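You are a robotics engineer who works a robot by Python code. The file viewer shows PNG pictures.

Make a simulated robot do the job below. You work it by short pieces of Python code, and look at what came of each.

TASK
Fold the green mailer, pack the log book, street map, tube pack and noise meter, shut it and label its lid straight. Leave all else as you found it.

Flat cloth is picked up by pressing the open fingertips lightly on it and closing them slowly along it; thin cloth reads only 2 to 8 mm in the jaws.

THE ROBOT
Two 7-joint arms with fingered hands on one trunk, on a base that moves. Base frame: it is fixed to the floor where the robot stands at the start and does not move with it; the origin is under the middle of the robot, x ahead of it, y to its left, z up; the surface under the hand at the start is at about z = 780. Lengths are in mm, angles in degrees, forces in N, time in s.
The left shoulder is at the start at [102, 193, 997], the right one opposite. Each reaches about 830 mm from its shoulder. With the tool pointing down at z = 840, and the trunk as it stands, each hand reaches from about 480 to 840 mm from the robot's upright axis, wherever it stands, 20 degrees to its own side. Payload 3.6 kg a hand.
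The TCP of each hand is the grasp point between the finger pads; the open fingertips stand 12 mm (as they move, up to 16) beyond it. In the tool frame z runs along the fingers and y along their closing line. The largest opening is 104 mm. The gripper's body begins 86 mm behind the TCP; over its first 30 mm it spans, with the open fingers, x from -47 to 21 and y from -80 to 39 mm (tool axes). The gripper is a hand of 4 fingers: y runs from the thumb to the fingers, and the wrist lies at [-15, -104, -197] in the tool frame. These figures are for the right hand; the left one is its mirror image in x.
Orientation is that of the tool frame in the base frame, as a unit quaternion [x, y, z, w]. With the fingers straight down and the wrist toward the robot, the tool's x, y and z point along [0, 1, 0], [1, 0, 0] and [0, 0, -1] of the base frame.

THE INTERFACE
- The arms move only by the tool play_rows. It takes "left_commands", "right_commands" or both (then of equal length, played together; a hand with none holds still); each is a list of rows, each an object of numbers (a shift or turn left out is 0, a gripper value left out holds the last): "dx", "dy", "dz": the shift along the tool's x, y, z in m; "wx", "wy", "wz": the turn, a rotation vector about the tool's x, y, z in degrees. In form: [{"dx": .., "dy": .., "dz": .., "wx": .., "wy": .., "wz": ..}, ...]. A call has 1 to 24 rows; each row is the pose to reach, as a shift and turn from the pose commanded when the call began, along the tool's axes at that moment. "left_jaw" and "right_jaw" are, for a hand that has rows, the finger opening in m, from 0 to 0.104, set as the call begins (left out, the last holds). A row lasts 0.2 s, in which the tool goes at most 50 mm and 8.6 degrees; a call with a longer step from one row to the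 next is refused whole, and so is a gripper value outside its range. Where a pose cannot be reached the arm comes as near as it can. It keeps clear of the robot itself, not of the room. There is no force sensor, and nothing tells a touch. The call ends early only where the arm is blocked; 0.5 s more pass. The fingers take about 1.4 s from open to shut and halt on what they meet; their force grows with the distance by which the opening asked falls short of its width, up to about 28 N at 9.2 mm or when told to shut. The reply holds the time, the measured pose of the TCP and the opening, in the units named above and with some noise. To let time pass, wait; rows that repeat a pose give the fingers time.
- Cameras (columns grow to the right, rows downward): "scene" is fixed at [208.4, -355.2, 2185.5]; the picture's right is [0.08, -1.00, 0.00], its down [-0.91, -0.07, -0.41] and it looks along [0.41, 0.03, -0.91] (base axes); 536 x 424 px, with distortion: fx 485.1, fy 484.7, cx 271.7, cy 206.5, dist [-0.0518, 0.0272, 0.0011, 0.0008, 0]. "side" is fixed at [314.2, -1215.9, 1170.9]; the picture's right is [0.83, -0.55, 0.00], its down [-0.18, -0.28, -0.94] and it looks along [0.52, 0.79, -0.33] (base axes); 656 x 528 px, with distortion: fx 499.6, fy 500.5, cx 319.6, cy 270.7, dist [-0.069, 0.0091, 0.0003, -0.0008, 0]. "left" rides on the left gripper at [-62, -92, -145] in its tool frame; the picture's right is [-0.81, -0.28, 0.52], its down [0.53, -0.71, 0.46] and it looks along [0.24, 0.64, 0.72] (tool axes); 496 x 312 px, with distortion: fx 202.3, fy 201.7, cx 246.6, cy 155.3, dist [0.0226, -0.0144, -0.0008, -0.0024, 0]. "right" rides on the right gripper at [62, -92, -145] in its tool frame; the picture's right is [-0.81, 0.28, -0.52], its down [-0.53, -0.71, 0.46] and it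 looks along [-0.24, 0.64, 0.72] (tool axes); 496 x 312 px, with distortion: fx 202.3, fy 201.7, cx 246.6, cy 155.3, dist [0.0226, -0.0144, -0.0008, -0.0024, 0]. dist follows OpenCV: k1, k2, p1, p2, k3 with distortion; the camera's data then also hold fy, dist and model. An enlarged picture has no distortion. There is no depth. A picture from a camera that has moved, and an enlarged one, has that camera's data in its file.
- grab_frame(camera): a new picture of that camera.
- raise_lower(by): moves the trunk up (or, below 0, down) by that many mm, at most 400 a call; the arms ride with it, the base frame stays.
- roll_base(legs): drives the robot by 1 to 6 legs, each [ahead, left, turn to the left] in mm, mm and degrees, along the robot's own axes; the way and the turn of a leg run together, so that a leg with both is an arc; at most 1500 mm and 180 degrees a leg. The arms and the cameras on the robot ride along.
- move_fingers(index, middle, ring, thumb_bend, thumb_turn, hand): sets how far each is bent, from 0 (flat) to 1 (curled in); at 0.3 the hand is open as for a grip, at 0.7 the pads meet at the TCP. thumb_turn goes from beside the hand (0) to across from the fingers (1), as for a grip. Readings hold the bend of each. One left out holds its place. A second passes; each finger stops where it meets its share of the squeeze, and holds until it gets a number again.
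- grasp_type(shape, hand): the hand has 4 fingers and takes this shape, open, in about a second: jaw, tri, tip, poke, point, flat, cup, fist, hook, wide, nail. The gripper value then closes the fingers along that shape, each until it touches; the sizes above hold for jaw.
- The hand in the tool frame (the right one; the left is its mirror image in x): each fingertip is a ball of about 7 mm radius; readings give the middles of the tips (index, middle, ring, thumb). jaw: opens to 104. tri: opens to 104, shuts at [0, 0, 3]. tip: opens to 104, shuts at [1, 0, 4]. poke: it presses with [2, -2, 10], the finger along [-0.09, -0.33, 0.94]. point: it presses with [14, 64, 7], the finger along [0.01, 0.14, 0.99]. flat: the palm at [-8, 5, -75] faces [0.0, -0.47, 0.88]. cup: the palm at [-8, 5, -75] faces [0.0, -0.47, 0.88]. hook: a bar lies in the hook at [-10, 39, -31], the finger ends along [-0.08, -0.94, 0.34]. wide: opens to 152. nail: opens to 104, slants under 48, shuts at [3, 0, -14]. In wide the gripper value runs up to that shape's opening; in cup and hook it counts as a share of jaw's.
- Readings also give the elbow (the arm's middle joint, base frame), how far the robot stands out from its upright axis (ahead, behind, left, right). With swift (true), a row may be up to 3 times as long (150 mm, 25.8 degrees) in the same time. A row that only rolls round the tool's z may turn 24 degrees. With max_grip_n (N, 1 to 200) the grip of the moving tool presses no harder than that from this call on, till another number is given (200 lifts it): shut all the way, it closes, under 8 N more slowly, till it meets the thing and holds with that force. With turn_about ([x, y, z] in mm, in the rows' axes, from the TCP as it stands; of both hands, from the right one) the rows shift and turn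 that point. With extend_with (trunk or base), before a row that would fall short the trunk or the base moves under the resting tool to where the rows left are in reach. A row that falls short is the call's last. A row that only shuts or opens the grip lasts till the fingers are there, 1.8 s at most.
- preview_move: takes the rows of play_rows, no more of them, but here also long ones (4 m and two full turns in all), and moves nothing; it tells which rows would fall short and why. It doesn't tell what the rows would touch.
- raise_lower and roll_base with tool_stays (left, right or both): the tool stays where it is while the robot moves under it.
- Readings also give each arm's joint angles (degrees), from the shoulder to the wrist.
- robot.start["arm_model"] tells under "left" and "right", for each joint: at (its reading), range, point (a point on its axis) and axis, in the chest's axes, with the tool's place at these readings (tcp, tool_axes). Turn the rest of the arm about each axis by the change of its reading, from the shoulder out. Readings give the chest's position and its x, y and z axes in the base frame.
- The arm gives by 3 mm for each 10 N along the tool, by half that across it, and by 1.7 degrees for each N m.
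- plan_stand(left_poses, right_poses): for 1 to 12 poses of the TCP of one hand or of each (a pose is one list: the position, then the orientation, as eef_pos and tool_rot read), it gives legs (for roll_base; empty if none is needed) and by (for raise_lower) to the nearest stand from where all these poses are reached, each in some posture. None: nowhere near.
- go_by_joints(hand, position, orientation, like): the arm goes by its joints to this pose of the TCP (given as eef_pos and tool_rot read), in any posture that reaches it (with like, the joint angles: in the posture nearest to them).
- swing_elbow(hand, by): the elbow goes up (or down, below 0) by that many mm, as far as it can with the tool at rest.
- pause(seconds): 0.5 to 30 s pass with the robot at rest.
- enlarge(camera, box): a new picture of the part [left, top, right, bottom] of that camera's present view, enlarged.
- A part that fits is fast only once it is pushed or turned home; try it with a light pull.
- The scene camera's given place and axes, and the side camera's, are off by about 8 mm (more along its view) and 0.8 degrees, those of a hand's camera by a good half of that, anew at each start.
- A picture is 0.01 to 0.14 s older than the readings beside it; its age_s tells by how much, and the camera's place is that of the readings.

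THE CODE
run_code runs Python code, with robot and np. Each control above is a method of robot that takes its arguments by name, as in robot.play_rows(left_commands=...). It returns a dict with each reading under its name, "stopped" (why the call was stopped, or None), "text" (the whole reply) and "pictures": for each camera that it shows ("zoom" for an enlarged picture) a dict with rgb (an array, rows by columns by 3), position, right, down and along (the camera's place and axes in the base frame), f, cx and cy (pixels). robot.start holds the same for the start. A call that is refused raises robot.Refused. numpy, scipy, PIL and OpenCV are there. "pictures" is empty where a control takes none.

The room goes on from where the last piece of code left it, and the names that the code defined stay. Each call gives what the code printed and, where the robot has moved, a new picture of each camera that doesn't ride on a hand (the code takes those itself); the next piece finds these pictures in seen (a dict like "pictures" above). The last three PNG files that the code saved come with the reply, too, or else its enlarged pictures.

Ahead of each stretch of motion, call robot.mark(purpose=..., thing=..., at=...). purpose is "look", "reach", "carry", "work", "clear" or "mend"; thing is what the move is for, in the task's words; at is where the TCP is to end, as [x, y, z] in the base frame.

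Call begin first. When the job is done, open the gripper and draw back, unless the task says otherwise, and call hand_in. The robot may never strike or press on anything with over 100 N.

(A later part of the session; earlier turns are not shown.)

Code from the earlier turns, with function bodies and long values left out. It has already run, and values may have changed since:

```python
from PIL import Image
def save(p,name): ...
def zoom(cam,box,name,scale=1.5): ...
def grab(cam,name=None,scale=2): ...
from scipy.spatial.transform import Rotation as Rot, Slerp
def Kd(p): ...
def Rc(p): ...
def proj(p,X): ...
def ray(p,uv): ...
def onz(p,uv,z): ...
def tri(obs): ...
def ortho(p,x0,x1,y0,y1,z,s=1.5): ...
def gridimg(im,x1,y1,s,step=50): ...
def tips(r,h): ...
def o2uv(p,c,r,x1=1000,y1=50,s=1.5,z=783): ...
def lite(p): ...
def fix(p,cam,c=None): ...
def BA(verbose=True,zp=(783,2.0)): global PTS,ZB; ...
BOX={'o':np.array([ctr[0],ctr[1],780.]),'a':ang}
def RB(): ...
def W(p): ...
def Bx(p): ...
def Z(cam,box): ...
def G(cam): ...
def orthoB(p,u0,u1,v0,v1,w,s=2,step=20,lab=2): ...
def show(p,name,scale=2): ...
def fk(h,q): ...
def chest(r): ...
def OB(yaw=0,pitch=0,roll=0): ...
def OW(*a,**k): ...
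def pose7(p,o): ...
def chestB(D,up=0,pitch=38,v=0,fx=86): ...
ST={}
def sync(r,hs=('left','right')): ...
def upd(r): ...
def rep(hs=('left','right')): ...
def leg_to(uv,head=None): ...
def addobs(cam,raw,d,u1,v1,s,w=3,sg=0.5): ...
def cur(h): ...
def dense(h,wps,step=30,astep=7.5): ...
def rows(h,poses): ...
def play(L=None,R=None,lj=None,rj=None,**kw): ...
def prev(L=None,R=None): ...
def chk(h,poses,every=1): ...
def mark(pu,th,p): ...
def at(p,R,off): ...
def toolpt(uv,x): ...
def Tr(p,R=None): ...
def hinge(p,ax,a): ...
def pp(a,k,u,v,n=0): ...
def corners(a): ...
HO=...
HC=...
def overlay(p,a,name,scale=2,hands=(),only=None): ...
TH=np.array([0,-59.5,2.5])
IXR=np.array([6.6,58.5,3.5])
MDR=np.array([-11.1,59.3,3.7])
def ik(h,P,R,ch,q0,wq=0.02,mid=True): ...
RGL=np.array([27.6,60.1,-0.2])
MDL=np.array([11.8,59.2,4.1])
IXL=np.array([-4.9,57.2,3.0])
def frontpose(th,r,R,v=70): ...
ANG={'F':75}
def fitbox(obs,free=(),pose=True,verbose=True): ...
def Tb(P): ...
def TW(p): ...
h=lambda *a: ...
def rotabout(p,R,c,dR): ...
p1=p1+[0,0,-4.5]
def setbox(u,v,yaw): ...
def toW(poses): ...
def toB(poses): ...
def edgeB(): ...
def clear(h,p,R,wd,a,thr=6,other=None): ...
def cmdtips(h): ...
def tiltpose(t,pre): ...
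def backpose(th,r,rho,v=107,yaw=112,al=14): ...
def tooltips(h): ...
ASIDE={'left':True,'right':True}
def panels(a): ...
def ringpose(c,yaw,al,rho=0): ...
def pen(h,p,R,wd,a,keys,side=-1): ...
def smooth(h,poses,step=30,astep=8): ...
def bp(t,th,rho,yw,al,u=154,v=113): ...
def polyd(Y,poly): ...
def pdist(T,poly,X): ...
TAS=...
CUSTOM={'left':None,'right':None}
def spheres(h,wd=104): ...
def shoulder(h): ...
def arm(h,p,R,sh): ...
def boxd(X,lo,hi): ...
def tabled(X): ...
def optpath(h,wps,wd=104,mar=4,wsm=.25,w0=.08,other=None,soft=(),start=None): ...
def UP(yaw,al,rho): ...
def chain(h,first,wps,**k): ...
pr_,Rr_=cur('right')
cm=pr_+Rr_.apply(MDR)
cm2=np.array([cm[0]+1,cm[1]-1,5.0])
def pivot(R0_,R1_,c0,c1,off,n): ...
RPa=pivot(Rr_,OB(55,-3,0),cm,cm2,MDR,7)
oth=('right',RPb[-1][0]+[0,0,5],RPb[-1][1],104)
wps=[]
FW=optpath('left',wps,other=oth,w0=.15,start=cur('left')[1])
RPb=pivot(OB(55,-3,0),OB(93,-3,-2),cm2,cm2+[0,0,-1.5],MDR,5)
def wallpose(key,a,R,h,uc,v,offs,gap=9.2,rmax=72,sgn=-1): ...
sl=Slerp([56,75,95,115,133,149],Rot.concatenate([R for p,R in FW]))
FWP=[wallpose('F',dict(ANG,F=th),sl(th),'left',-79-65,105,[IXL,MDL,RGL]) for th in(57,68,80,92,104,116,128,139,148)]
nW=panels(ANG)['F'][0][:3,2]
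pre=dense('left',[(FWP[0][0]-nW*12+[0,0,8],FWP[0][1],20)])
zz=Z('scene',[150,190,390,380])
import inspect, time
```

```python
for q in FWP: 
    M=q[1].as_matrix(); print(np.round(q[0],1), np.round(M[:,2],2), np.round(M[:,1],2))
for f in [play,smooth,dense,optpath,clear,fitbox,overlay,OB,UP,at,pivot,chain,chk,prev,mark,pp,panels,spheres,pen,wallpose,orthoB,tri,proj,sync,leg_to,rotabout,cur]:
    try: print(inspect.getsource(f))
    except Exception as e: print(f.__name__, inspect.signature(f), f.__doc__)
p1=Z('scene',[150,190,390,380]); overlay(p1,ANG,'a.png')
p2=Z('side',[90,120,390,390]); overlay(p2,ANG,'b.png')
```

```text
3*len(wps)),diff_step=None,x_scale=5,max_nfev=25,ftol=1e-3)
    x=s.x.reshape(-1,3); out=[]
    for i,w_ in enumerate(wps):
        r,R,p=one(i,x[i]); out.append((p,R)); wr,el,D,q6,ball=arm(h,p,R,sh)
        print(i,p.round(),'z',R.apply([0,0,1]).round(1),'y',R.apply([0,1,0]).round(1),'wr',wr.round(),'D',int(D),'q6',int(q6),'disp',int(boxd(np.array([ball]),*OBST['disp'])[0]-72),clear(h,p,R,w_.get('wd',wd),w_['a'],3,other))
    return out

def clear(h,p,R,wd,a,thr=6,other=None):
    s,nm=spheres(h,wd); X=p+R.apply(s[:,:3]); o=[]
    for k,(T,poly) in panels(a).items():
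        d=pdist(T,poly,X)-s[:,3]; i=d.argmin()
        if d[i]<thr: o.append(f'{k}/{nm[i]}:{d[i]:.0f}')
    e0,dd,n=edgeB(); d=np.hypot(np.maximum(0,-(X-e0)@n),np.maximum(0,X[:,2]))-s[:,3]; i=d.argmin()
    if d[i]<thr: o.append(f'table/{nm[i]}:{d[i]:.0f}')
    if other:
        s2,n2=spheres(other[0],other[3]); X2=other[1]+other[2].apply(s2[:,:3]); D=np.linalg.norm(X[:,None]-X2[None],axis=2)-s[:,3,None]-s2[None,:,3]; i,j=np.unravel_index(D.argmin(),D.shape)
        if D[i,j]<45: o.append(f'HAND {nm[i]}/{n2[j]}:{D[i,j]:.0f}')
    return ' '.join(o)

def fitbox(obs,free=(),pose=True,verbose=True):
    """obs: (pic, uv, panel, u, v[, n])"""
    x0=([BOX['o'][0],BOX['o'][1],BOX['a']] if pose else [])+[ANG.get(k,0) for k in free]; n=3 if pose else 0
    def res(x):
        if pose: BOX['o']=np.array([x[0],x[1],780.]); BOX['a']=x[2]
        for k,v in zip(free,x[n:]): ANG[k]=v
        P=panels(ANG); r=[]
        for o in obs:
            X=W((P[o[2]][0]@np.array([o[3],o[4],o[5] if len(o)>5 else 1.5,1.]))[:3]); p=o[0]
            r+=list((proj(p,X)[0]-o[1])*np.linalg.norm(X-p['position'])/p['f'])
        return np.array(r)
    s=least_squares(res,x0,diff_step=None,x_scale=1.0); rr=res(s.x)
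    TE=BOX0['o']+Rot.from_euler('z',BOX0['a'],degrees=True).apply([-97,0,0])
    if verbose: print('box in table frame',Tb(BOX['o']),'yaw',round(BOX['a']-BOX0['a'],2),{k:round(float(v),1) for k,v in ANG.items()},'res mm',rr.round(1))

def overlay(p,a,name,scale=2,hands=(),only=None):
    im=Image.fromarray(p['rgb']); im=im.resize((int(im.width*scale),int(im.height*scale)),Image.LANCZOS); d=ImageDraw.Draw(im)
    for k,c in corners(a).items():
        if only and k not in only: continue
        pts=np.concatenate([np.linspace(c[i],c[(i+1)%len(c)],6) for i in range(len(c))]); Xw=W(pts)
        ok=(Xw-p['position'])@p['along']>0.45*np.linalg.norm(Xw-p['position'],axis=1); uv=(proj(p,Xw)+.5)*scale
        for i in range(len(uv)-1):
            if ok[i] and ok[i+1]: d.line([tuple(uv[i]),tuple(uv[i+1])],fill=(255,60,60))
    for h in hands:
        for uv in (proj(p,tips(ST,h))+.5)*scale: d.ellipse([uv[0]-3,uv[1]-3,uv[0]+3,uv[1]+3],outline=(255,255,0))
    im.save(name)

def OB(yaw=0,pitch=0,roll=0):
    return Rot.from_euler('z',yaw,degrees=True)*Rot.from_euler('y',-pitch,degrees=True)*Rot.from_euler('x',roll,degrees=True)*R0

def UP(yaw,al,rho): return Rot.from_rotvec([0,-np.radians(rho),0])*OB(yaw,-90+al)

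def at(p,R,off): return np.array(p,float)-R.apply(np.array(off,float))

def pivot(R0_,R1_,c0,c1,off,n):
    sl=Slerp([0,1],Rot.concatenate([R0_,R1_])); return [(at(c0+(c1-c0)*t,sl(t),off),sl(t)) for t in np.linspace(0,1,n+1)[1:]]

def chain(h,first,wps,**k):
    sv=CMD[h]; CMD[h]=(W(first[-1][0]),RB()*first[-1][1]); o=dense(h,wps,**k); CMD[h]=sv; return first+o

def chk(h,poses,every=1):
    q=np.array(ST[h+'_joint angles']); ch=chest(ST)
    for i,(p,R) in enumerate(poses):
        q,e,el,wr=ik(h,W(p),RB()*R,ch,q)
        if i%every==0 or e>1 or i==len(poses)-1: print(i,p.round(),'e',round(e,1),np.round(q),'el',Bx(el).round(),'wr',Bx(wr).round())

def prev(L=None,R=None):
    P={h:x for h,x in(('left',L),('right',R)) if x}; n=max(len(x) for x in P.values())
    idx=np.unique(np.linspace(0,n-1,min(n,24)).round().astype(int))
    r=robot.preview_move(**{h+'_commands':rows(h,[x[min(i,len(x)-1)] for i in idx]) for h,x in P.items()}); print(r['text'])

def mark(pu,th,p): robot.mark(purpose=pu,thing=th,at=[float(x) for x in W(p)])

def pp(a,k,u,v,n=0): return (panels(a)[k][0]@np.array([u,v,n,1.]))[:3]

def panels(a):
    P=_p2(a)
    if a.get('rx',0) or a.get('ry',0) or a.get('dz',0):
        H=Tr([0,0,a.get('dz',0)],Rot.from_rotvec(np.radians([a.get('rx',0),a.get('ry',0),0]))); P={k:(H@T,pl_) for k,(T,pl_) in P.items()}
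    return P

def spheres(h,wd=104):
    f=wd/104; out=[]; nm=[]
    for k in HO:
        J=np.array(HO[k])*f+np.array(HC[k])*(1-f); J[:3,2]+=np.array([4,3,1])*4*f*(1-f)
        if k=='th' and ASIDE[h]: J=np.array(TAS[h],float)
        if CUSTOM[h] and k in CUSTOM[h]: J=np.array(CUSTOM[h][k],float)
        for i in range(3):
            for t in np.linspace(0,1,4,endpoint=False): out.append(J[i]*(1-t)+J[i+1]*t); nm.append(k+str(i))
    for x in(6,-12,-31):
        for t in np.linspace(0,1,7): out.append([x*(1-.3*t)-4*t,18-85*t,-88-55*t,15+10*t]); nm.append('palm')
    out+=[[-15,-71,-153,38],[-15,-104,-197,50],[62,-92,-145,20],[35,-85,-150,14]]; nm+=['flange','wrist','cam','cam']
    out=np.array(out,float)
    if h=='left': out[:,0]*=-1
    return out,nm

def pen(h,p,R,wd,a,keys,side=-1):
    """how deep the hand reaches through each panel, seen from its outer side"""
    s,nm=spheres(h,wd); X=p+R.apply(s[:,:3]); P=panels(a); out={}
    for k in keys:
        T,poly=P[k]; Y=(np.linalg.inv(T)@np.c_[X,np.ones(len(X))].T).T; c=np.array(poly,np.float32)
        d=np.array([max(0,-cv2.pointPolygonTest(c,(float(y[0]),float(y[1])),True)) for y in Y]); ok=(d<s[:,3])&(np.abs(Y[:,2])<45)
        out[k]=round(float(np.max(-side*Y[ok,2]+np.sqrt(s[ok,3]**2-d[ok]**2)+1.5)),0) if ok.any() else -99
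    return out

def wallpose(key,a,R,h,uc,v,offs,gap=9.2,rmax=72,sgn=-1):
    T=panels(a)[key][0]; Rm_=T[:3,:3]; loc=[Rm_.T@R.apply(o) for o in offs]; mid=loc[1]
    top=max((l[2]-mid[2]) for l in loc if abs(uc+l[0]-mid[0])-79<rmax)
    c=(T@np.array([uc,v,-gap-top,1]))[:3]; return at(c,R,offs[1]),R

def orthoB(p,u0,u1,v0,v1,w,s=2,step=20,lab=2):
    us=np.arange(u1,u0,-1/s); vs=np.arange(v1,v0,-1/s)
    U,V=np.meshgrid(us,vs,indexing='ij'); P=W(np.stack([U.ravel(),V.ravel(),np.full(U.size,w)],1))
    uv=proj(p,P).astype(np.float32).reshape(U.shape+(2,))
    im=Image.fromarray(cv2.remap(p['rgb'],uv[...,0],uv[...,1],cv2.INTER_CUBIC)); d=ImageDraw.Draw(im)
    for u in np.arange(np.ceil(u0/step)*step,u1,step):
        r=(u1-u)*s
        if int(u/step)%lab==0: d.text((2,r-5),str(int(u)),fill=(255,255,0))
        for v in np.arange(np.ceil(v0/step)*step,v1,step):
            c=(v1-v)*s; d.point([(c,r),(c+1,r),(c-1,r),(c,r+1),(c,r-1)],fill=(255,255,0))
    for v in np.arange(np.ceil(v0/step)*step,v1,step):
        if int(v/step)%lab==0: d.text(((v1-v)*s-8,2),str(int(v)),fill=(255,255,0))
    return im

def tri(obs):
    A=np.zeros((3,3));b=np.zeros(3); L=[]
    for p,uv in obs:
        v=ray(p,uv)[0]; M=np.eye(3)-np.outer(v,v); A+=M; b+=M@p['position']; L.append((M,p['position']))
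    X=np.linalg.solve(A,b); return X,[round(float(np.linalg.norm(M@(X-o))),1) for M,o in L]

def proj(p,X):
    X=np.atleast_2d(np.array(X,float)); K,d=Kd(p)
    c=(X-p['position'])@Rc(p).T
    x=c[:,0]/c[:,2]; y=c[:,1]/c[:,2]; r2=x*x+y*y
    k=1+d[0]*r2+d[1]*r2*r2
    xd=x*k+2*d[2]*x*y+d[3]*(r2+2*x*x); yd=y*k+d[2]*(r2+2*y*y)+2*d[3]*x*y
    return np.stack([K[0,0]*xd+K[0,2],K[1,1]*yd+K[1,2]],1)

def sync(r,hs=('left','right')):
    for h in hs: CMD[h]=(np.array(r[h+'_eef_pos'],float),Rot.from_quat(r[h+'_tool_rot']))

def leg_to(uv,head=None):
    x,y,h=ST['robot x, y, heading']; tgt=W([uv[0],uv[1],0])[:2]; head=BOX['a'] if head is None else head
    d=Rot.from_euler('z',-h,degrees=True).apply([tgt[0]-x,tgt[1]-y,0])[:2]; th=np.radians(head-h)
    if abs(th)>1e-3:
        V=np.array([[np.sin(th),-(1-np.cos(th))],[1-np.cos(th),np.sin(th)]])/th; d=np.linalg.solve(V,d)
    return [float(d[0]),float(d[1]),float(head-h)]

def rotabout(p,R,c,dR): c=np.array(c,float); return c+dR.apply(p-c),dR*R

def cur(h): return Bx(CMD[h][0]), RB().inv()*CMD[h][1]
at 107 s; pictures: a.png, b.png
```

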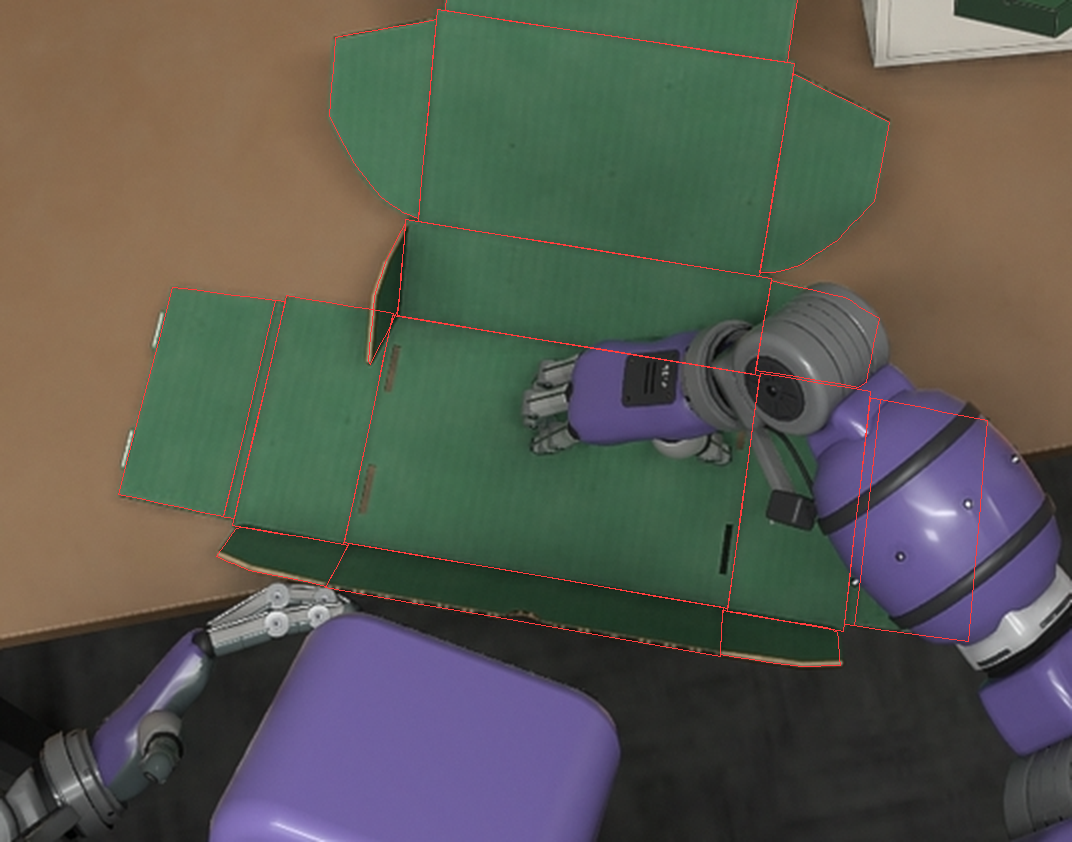

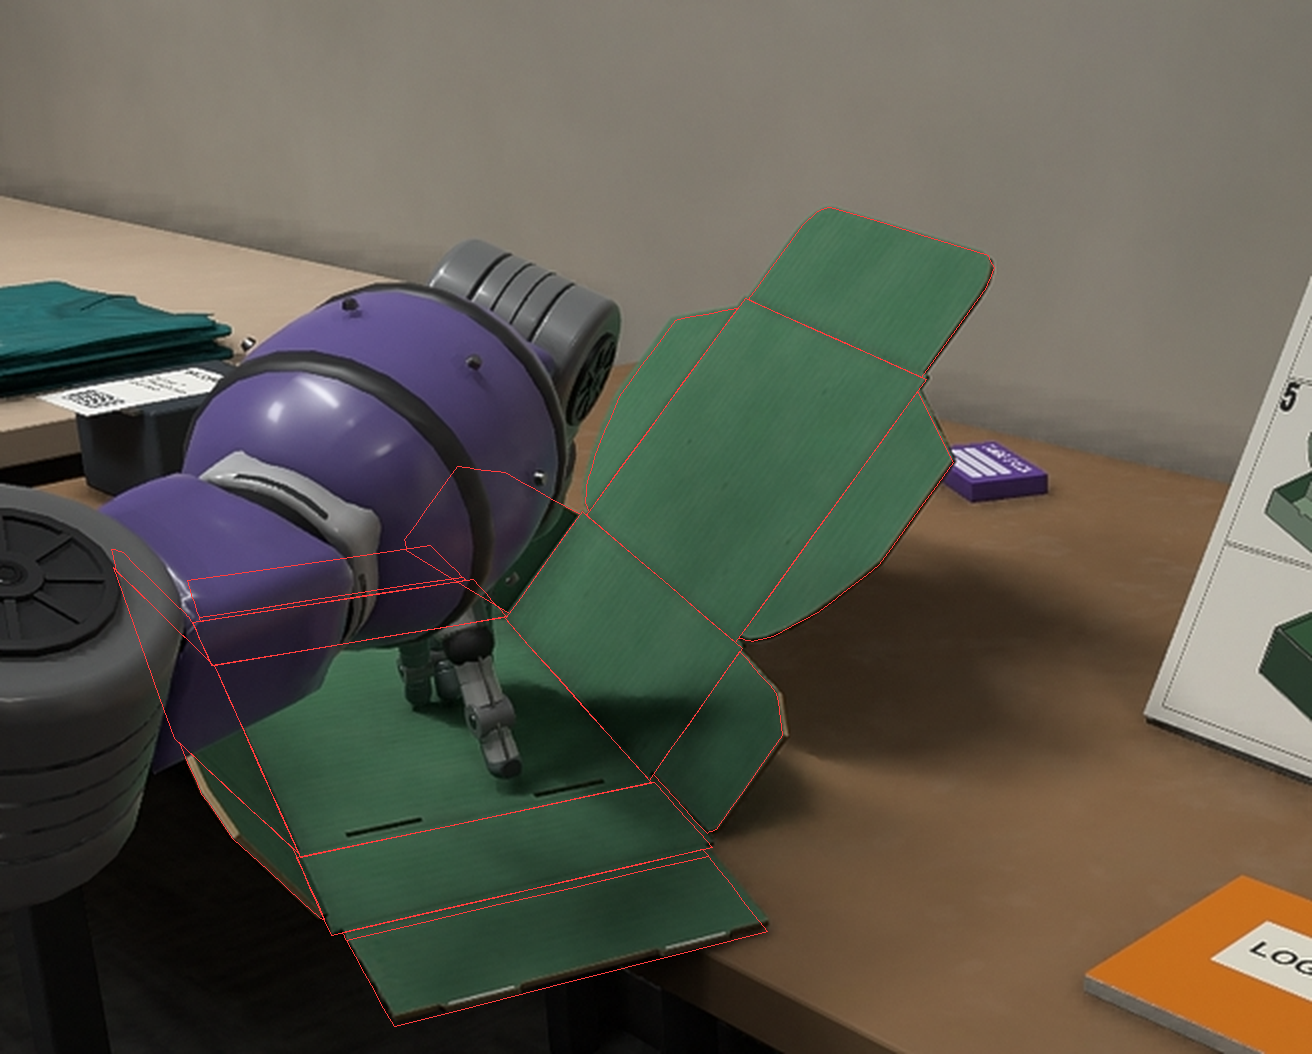

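```python
for q in FWP: 
    M=q[1].as_matrix(); print(np.round(q[0],1), np.round(M[:,2],2), np.round(M[:,1],2))
print(TH,IXR,MDR,IXL,MDL,RGL,ASIDE,TAS,CUSTOM)
print(HO,HC)
```

```text
[-182.6  105.8   52.8] [ 0.1 -1.  -0.1] [1.  0.  0.2]
[-172.1  106.    64.3] [ 0.  -1.  -0.1] [1.  0.  0.1]
[-159.   106.    74.5] [ 0.  -1.  -0.1] [1. 0. 0.]
[-145.1  105.7   81.8] [ 0.  -1.  -0.1] [ 1.   0.  -0.1]
[-132.1  105.1   86.7] [ 0.  -1.  -0.1] [ 1.   0.1 -0.1]
[-118.7  104.5   89.4] [ 0.1 -1.  -0.1] [ 1.   0.1 -0.2]
[-105.4  103.8   89.7] [ 0.1 -1.  -0.1] [ 1.   0.1 -0.3]
[-93.9 103.2  87.6] [ 0.1 -1.  -0.1] [ 0.9  0.1 -0.3]
[-85.3 102.8  84.2] [ 0.1 -1.  -0.1] [ 0.9  0.1 -0.3]
[  0.  -59.5   2.5] [ 6.6 58.5  3.5] [-11.1  59.3   3.7] [-4.9 57.2  3. ] [11.8 59.2  4.1] [27.6 60.1 -0.2] {'left': True, 'right': False} {'left': [(108, -35, -84, 7.3), (86, -34, -85, 9), (52, -33, -87, 11), (10, -31, -90, 15)], 'right': [(53, 24, -31, 7.3), (52, 2, -36, 9), (33, -18, -60, 11), (5, -31, -88, 15)]} {'left': None, 'right': None}
{'th': [(0, -59.5, 2.5, 7.3), (0, -52.5, -19.5, 9), (0, -43, -51, 11), (0, -31, -87, 15)], 'ix': [(6.6, 58.5, 3.5, 7.3), (6.6, 55, -14, 8), (7, 47, -39, 9), (9, 20, -78, 10)], 'md': [(-11, 59.3, 3.7, 7.3), (-11, 60, -15, 8), (-11, 56, -43, 9), (-10, 27, -85, 10)], 'rg': [(-28, 59.3, 0.7, 7.3), (-28, 59, -17, 8), (-28, 54, -43, 9), (-28, 29, -81, 10)]} {'th': [(0, -8, 3, 7.3), (0, -17, -18, 9), (0, -26, -49, 11), (0, -31, -87, 15)], 'ix': [(6, 7, 4, 7.3), (6, 19, -8, 8), (7, 27, -33, 9), (9, 20, -78, 10)], 'md': [(-11, 7, 4, 7.3), (-11, 21, -8, 8), (-11, 33, -33, 9), (-10, 27, -85, 10)], 'rg': [(-27, 8, 0, 7.3), (-27, 21, -11, 8), (-28, 33, -34, 9), (-28, 29, -81, 10)]}
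at 107 s; pictures: none, as the robot has not moved
```

```python
pr,Rr=cur('right'); pr=Bx(ST['right_eef_pos'])
for F in (100,120,135,148,152):
    a=dict(ANG,F=F); print(F,clear('right',pr,Rr,104,a,12))
for (p,R) in FWP:
    t=p+R.apply(MDL); ang=np.degrees(np.arctan2(t[2]-1.5,-(t[0]+79))); r=np.hypot(t[0]+79,t[2]-1.5)
    print(t.round(),round(ang+np.degrees(np.arcsin(8.8/r)),1),round(r,1),(p+R.apply(IXL)).round(),(p+R.apply(RGL)).round())
print(tooltips('left'))
chk('left',FWP,2)
```

```text
100 base/ix0:-2 table/ix0:2
120 base/ix0:-2 table/ix0:2
135 base/ix0:-2 table/ix0:2
148 base/ix0:-2 F/ix1:5 table/ix0:2
152 base/ix0:-2 F/ix1:3 table/ix0:2
[-122.  105.   51.] 56.7 65.8 [-127.  104.   67.] [-119.  111.   36.]
[-112.  105.   59.] 67.7 65.8 [-116.  104.   75.] [-110.  111.   43.]
[-99. 105.  64.] 79.7 65.8 [-102.  105.   81.] [-98. 111.  49.]
[-86. 105.  67.] 91.2 65.9 [-88. 105.  84.] [-86. 111.  52.]
[-75. 105.  68.] 101.4 66.2 [-75. 105.  84.] [-76. 111.  52.]
[-63. 105.  66.] 111.6 66.6 [-62. 105.  83.] [-65. 110.  51.]
[-51. 105.  63.] 121.9 67.0 [-49. 105.  79.] [-55. 110.  47.]
[-41. 105.  58.] 131.3 67.5 [-38. 105.  74.] [-46. 110.  43.]
[-34. 105.  52.] 139.0 67.9 [-30. 105.  69.] [-39. 110.  38.]
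[[  -6.    58.7    2.6]
 [  11.4   59.6    4.1]
 [  27.3   60.7    0.5]
 [-107.1  -36.   -83.9]]
0 [-183.  106.   53.] e 0.0 [  2.  16.   8. 125. 106. -52.  -6.] el [-582.  283.   42.] wr [-293.  300.   39.]
2 [-159.  106.   74.] e 0.0 [  6.  25.   4. 129. 100. -45.  13.] el [-557.  328.   48.] wr [-270.  300.   73.]
4 [-132.  105.   87.] e 0.0 [ 12.  31.   1. 130.  90. -41.  35.] el [-525.  358.   52.] wr [-246.  297.  100.]
6 [-105.  104.   90.] e 0.0 [ 19.  34.  -3. 129.  80. -44.  54.] el [-492.  370.   52.] wr [-221.  293.  119.]
8 [-85. 103.  84.] e 0.0 [ 24.  34.  -6. 127.  76. -46.  63.] el [-469.  373.   51.] wr [-202.  290.  123.]
at 107 s; pictures: scene, side
```

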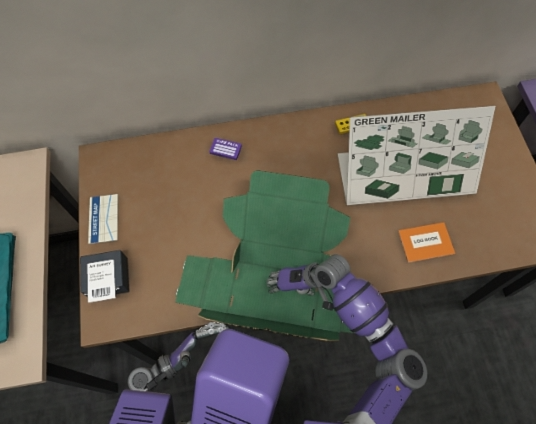

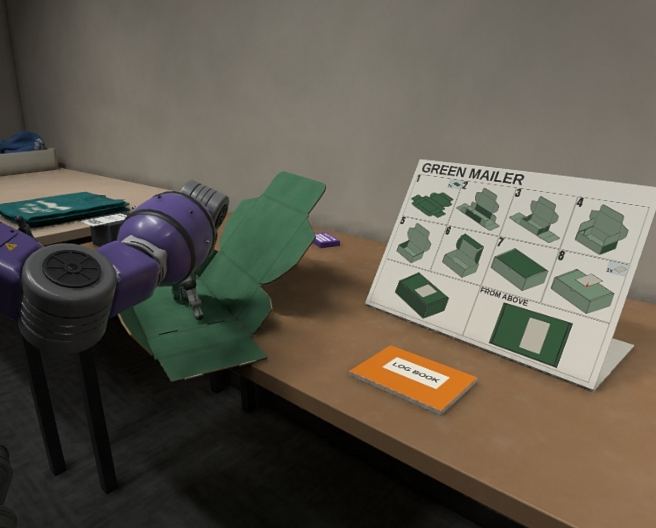

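```python
mark('work','green mailer front wall',FWP[-1][0])
r=play(L=smooth('left',FWP,20)); rep()
a=dict(ANG,F=147)
p1=Z('scene',[150,190,390,380]); overlay(p1,a,'a.png',hands=('left',))
p2=Z('side',[90,120,390,390]); overlay(p2,a,'b.png',hands=('left',))
```

```text
left tcp [-84.9 104.   85.8] err [0.4 1.1 1.6] rot err [-0.1 -0.   0.2] w 148.6 fingers q [ 24.  27.  -1. 127.  74. -53.  61.] el [-472.  342.   33.]
   tips [[-27.5, 106.6, 72.6], [-35.3, 106.7, 55.5], [-42.8, 110.0, 41.9], [-86.3, 178.6, 206.0]]
right tcp [ 14.2 -45.3  15. ] err [2.3 3.1 5.1] rot err [ 1.6 -0.4 -0.3] w 102.9 jaw q [ 87.  38. -55.  94.  86. -74. -46.] el [-183. -342.  174.]
   tips [[5.5, 11.9, 10.5], [22.3, 15.6, 9.8], [39.2, 15.2, 14.9], [17.1, -103.8, 14.3]]
t 109.5 base [71.1, -266.2, -0.7] chest [-447.2    8.7  324.4]
at 109 s; pictures: scene, side, a.png, b.png
```

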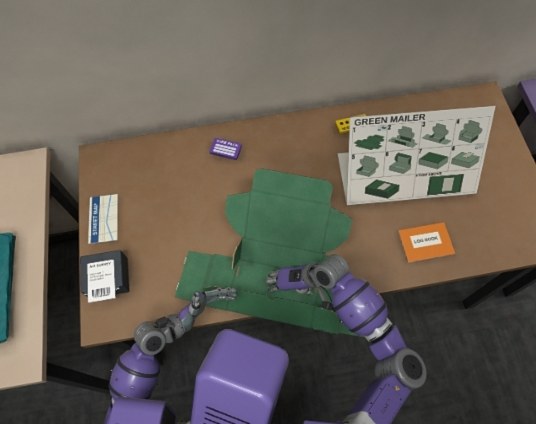

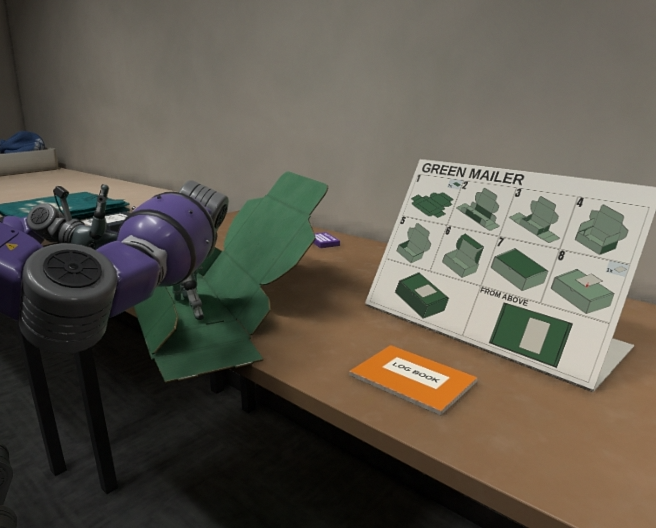

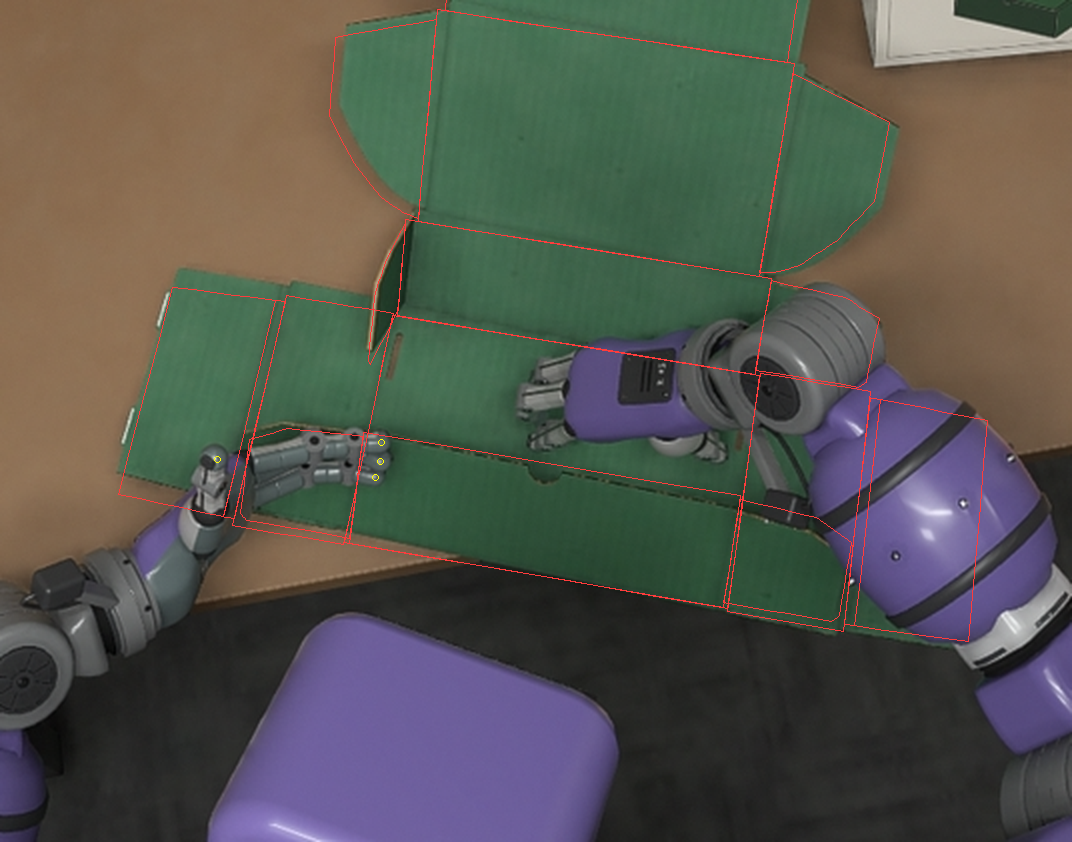

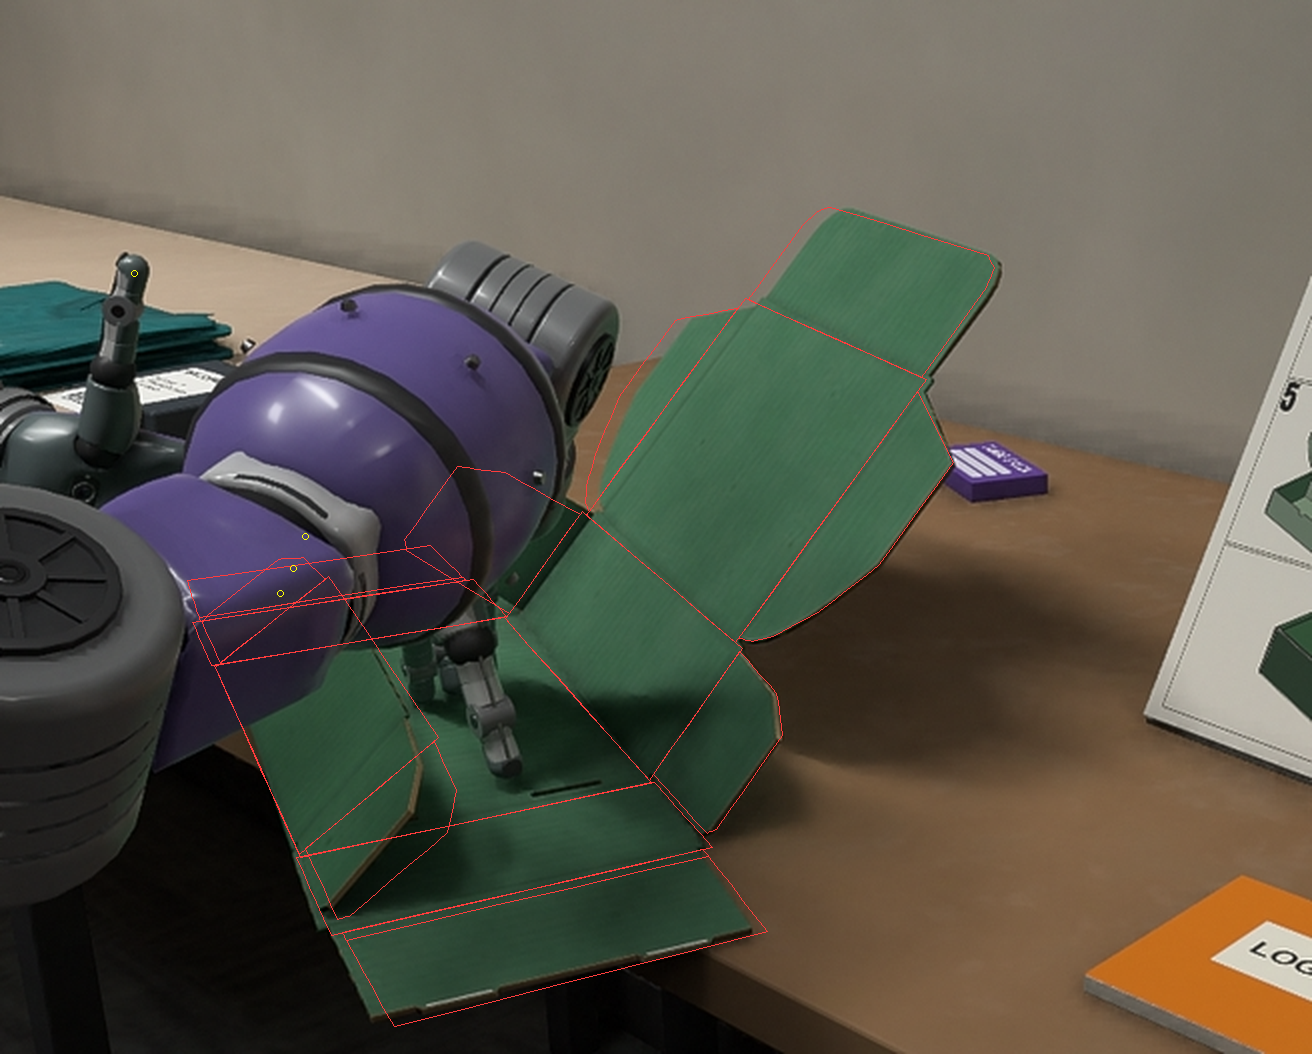

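```python
for k,(T,poly) in panels(ANG).items(): print(k,np.round(poly,1).tolist())
Image.fromarray(p1['rgb']).resize((p1['rgb'].shape[1]*2,p1['rgb'].shape[0]*2),Image.LANCZOS).save('a.png')
Image.fromarray(p2['rgb']).resize((p2['rgb'].shape[1]*2,p2['rgb'].shape[0]*2),Image.LANCZOS).save('b.png')
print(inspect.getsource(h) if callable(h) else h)
```

```text
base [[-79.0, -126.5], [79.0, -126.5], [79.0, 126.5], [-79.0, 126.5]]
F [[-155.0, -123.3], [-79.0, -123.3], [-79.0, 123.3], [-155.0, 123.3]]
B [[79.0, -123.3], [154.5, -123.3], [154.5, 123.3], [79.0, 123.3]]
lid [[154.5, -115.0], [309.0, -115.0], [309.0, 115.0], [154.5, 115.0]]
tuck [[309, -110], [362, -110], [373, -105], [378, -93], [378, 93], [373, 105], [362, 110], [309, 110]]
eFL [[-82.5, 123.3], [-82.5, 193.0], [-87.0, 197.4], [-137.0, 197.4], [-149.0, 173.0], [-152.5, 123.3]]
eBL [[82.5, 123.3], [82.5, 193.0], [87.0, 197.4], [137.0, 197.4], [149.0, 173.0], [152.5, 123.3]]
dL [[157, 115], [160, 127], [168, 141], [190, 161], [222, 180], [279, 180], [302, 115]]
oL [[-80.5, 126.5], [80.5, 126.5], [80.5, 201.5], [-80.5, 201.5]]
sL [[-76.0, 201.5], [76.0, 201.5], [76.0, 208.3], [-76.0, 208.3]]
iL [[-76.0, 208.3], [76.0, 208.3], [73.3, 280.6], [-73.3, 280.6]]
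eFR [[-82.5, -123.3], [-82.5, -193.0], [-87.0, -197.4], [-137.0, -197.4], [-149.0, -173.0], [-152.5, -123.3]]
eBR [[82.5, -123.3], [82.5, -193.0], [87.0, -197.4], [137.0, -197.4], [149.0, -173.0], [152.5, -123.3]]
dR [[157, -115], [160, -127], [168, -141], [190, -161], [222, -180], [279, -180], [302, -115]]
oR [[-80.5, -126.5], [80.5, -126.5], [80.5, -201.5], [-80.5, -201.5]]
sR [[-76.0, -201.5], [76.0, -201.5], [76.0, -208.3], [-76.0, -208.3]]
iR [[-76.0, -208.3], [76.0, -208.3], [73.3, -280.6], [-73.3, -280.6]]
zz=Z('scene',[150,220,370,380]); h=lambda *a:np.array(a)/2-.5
at 109 s; pictures: a.png, b.png
```

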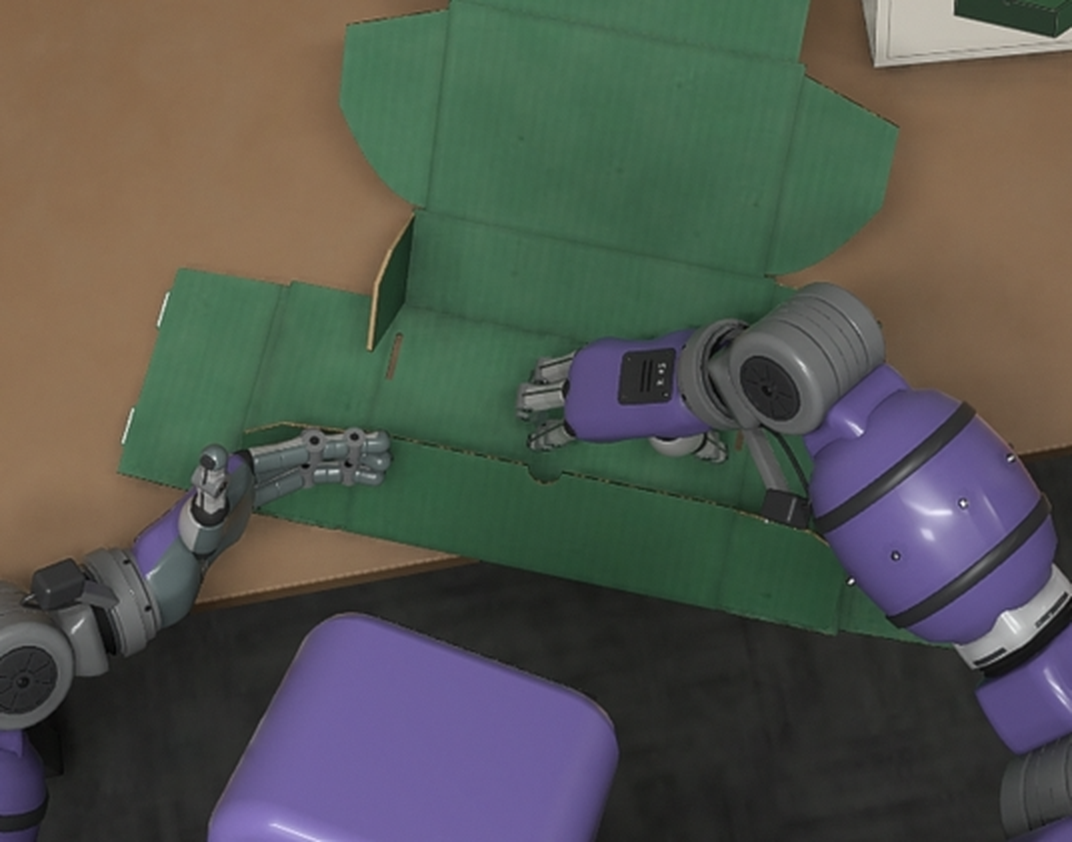

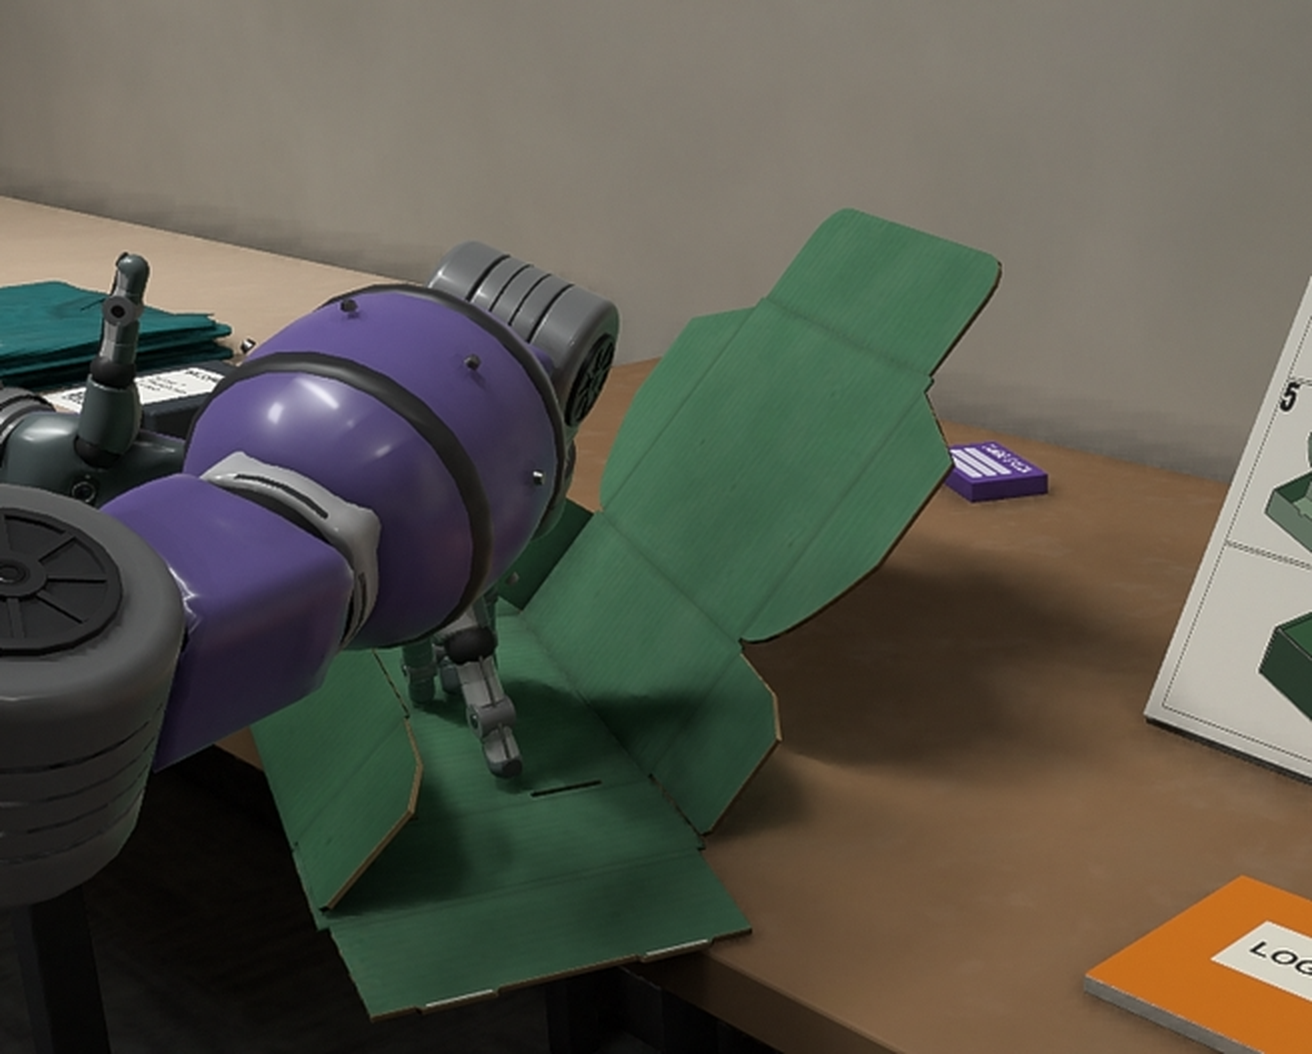

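```python
ANG['F']=135; ANG['oR']=0; ANG['eFR']=0
obs=[(p1,h(178,268),'iL',73.3,280.6),(p1,h(119,471),'iL',-73.3,280.6),(p1,h(292,282),'oL',80.5,201.5),(p1,h(899,127),'dR',279,-180),(p1,h(346,24),'dL',279,180),(p1,h(837,633),'oR',-80.5,-201.5),
(p2,h(751,929),'iR',73.3,-280.6),(p2,h(371,1017),'iR',-73.3,-280.6),(p2,h(415,812),'eFR',-137,-197.4,0),(p2,h(421,767),'eFR',-149,-173,0),(p2,h(409,716),'F',-155,-123.3,0),(p2,h(952,463),'dR',279,-180),(p2,h(692,319),'dL',279,180),(p1,h(545,468),'F',-155,0,0)]
fitbox(obs,['F','B','oR'])
overlay(p1,ANG,'a.png',hands=('left',)); overlay(p2,ANG,'b.png',hands=('left',)); rep()
```

```text
box in table frame [-38.9 -38.    0. ] yaw -22.12 {'F': 134.3, 'tilt': 0.0, 'B': 49.4, 'lid': -0.8, 'oL': 0.0, 'eBL': 86.4, 'rx': 0.0, 'ry': 0.0, 'dz': 0.0, 'eBR': 0.0, 'oR': 0.8, 'eFR': 0.0} res mm [ 0.5 -0.1 -1.   0.9 -0.  -1.2 -0.6  1.   0.7  1.1 -0.6  0.9  0.8 -0.2  0.8 -0.   0.2  0.6  0.7  0.  -0.2 -1.3 -0.2  0.7  0.6 -0.  -0.1  0.2]
left tcp [-92.4  99.   85.8] err [0.4 1.2 1.6] rot err [-0.1 -0.   0.2] w 148.6 fingers q [ 24.  27.  -1. 127.  74. -53.  61.] el [-488.  323.   33.]
   tips [[-35.1, 103.7, 72.6], [-42.9, 103.5, 55.5], [-50.5, 106.6, 41.9], [-96.5, 173.6, 206.0]]
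right tcp [ 12.  -46.6  15. ] err [2.1 3.2 5.1] rot err [ 1.6 -0.3 -0.3] w 102.9 jaw q [ 87.  38. -55.  94.  86. -74. -46.] el [-174. -350.  175.]
   tips [[1.3, 10.2, 10.5], [17.9, 14.6, 9.8], [34.8, 14.8, 14.9], [17.0, -104.9, 14.3]]
t 109.5 base [71.1, -266.2, -0.7] chest [-451.    -9.2  324.4]
at 109 s; pictures: a.png, b.png
```

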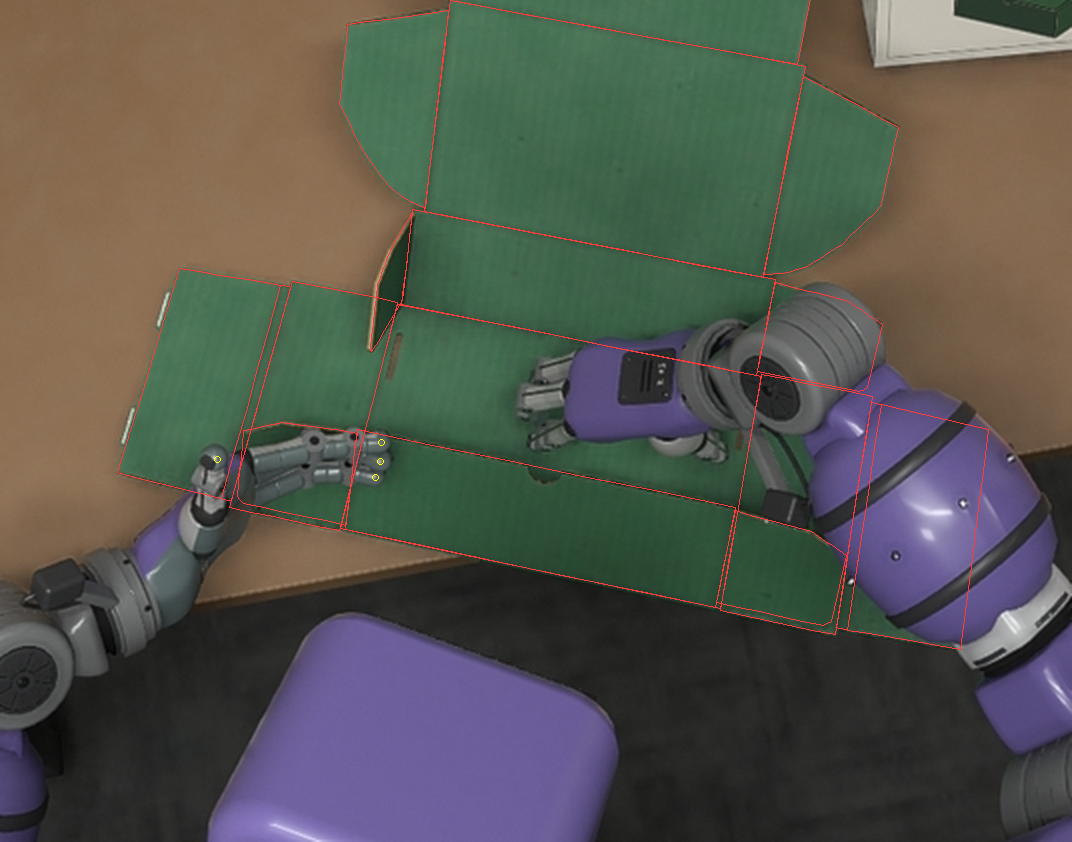

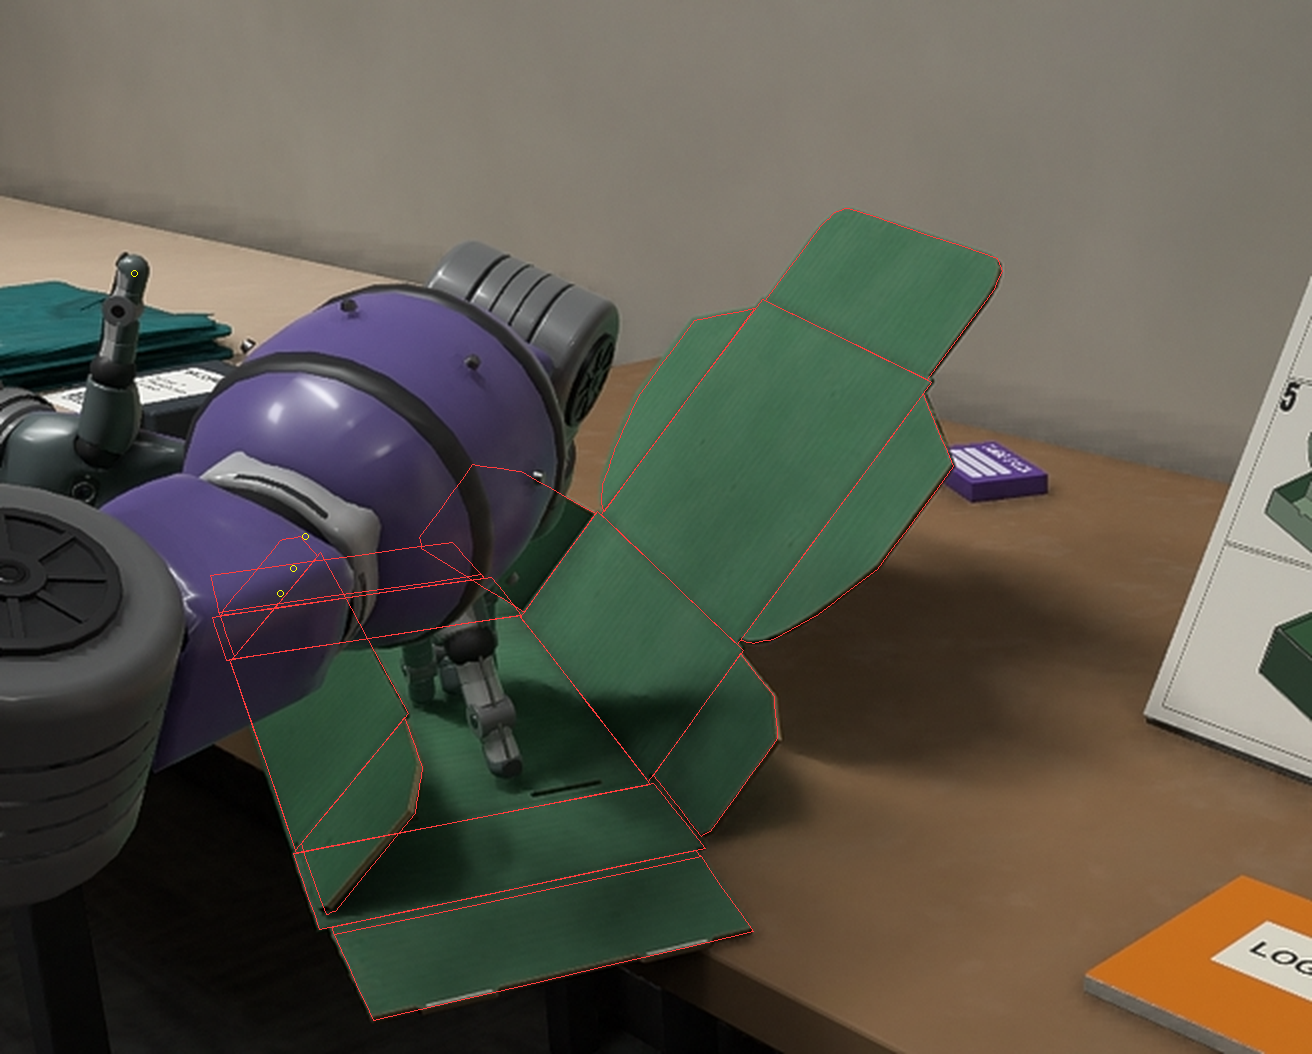

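```python
p,R=cur('left'); hinge=np.array([-79,0,1.5])
P=[rotabout(p,R,hinge,Rot.from_euler('y',d,degrees=True)) for d in (5,10,14)]
chk('left',P)
for (q,Rq),d in zip(P,(5,10,14)): print(clear('left',q,Rq,104,dict(ANG,F=134.3+d),4), '|', clear('right',Bx(ST['right_eef_pos']),cur('right')[1],104,dict(ANG,F=134.3+d),10))
mark('work','green mailer front wall',P[-1][0])
r=play(L=P); rep()
a=dict(ANG,F=148)
p1=Z('scene',[150,190,390,380]); overlay(p1,a,'a.png',hands=('left',))
p2=Z('side',[90,120,390,390]); overlay(p2,a,'b.png',hands=('left',))
```

```text
0 [-85.  98.  85.] e 0.0 [ 27.  29.  -3. 126.  72. -56.  68.] el [-472.  332.   38.] wr [-205.  281.  135.]
1 [-78.  98.  85.] e 0.0 [ 31.  30.  -5. 125.  71. -59.  75.] el [-456.  341.   42.] wr [-193.  281.  145.]
2 [-72.  98.  85.] e 0.0 [ 34.  32.  -6. 124.  71. -61.  80.] el [-443.  347.   46.] wr [-182.  281.  153.]
Traceback (most recent call last):
  File "code33", line 14, in clear
    for k,(T,poly) in panels(a).items():
                      ~~~~~~^^^
  File "code40", line 4, in panels
    P=_p2(a)
  File "code33", line 8, in panels
    P=_src_panels({k:v for k,v in a.items() if k not in('tilt','edge')})
  File "code17", line 10, in panels
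    T0=hinge([a.get('edge',-97),0,0],[0,-1,0],g('tilt'))@Tr([0,0,HZ])
       ~~~~~^^^^^^^^^^^^^^^^^^^^^^^^^^^^^^^^^^^^^^^^^^^^
TypeError: 'numpy.ndarray' object is not callable
at 109 s; pictures: none, as the robot has not moved
```

```python
import linecache
src=''.join(linecache.getlines('code17'))
def hinge(p,ax,a): return Tr(p)@Tr([0,0,0],Rot.from_rotvec(np.array(ax,float)*np.radians(a)))@Tr(-np.array(p,float))
p,R=cur('left'); HF=np.array([-79,0,1.7])
P=[rotabout(p,R,HF,Rot.from_euler('y',d,degrees=True)) for d in (5,10,14)]
for (q,Rq),d in zip(P,(5,10,14)): print(clear('left',q,Rq,104,dict(ANG,F=134.3+d),4), '|', clear('right',Bx(ST['right_eef_pos']),cur('right')[1],104,dict(ANG,F=134.3+d),10))
mark('work','green mailer front wall',P[-1][0])
r=play(L=P); rep()
a=dict(ANG,F=148)
p1=Z('scene',[150,190,390,380]); overlay(p1,a,'a.png',hands=('left',))
p2=Z('side',[90,120,390,390]); overlay(p2,a,'b.png',hands=('left',))
```

```text
F/rg0:-6 eFL/rg1:-4 | base/ix0:-2 table/ix0:1
F/rg0:-6 eFL/rg1:-4 | base/ix0:-2 F/ix1:7 table/ix0:1
F/rg0:-6 eFL/rg1:-4 | base/ix0:-2 F/ix1:4 table/ix0:1
left tcp [-72.3 101.2  91. ] err [0.1 3.4 5.9] rot err [ 0.1 -1.   0.9] w 148.6 fingers q [ 33.  29.  -4. 126.  70. -63.  80.] el [-444.  337.   38.]
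   tips [[-19.5, 106.6, 65.3], [-33.5, 104.3, 54.3], [-42.0, 108.1, 39.9], [-50.1, 175.6, 209.2]]
right tcp [ 11.6 -46.8  15.5] err [1.8 3.1 5.6] rot err [ 1.5 -0.4 -0.4] w 102.4 jaw q [ 87.  38. -55.  94.  86. -74. -46.] el [-174. -350.  175.]
   tips [[1.0, 10.1, 10.9], [18.5, 11.8, 10.5], [34.5, 14.6, 15.3], [16.5, -105.1, 14.9]]
t 110.6 base [71.0, -266.2, -0.6] chest [-452.1   -9.   323. ]
at 111 s; pictures: scene, side, a.png, b.png
```

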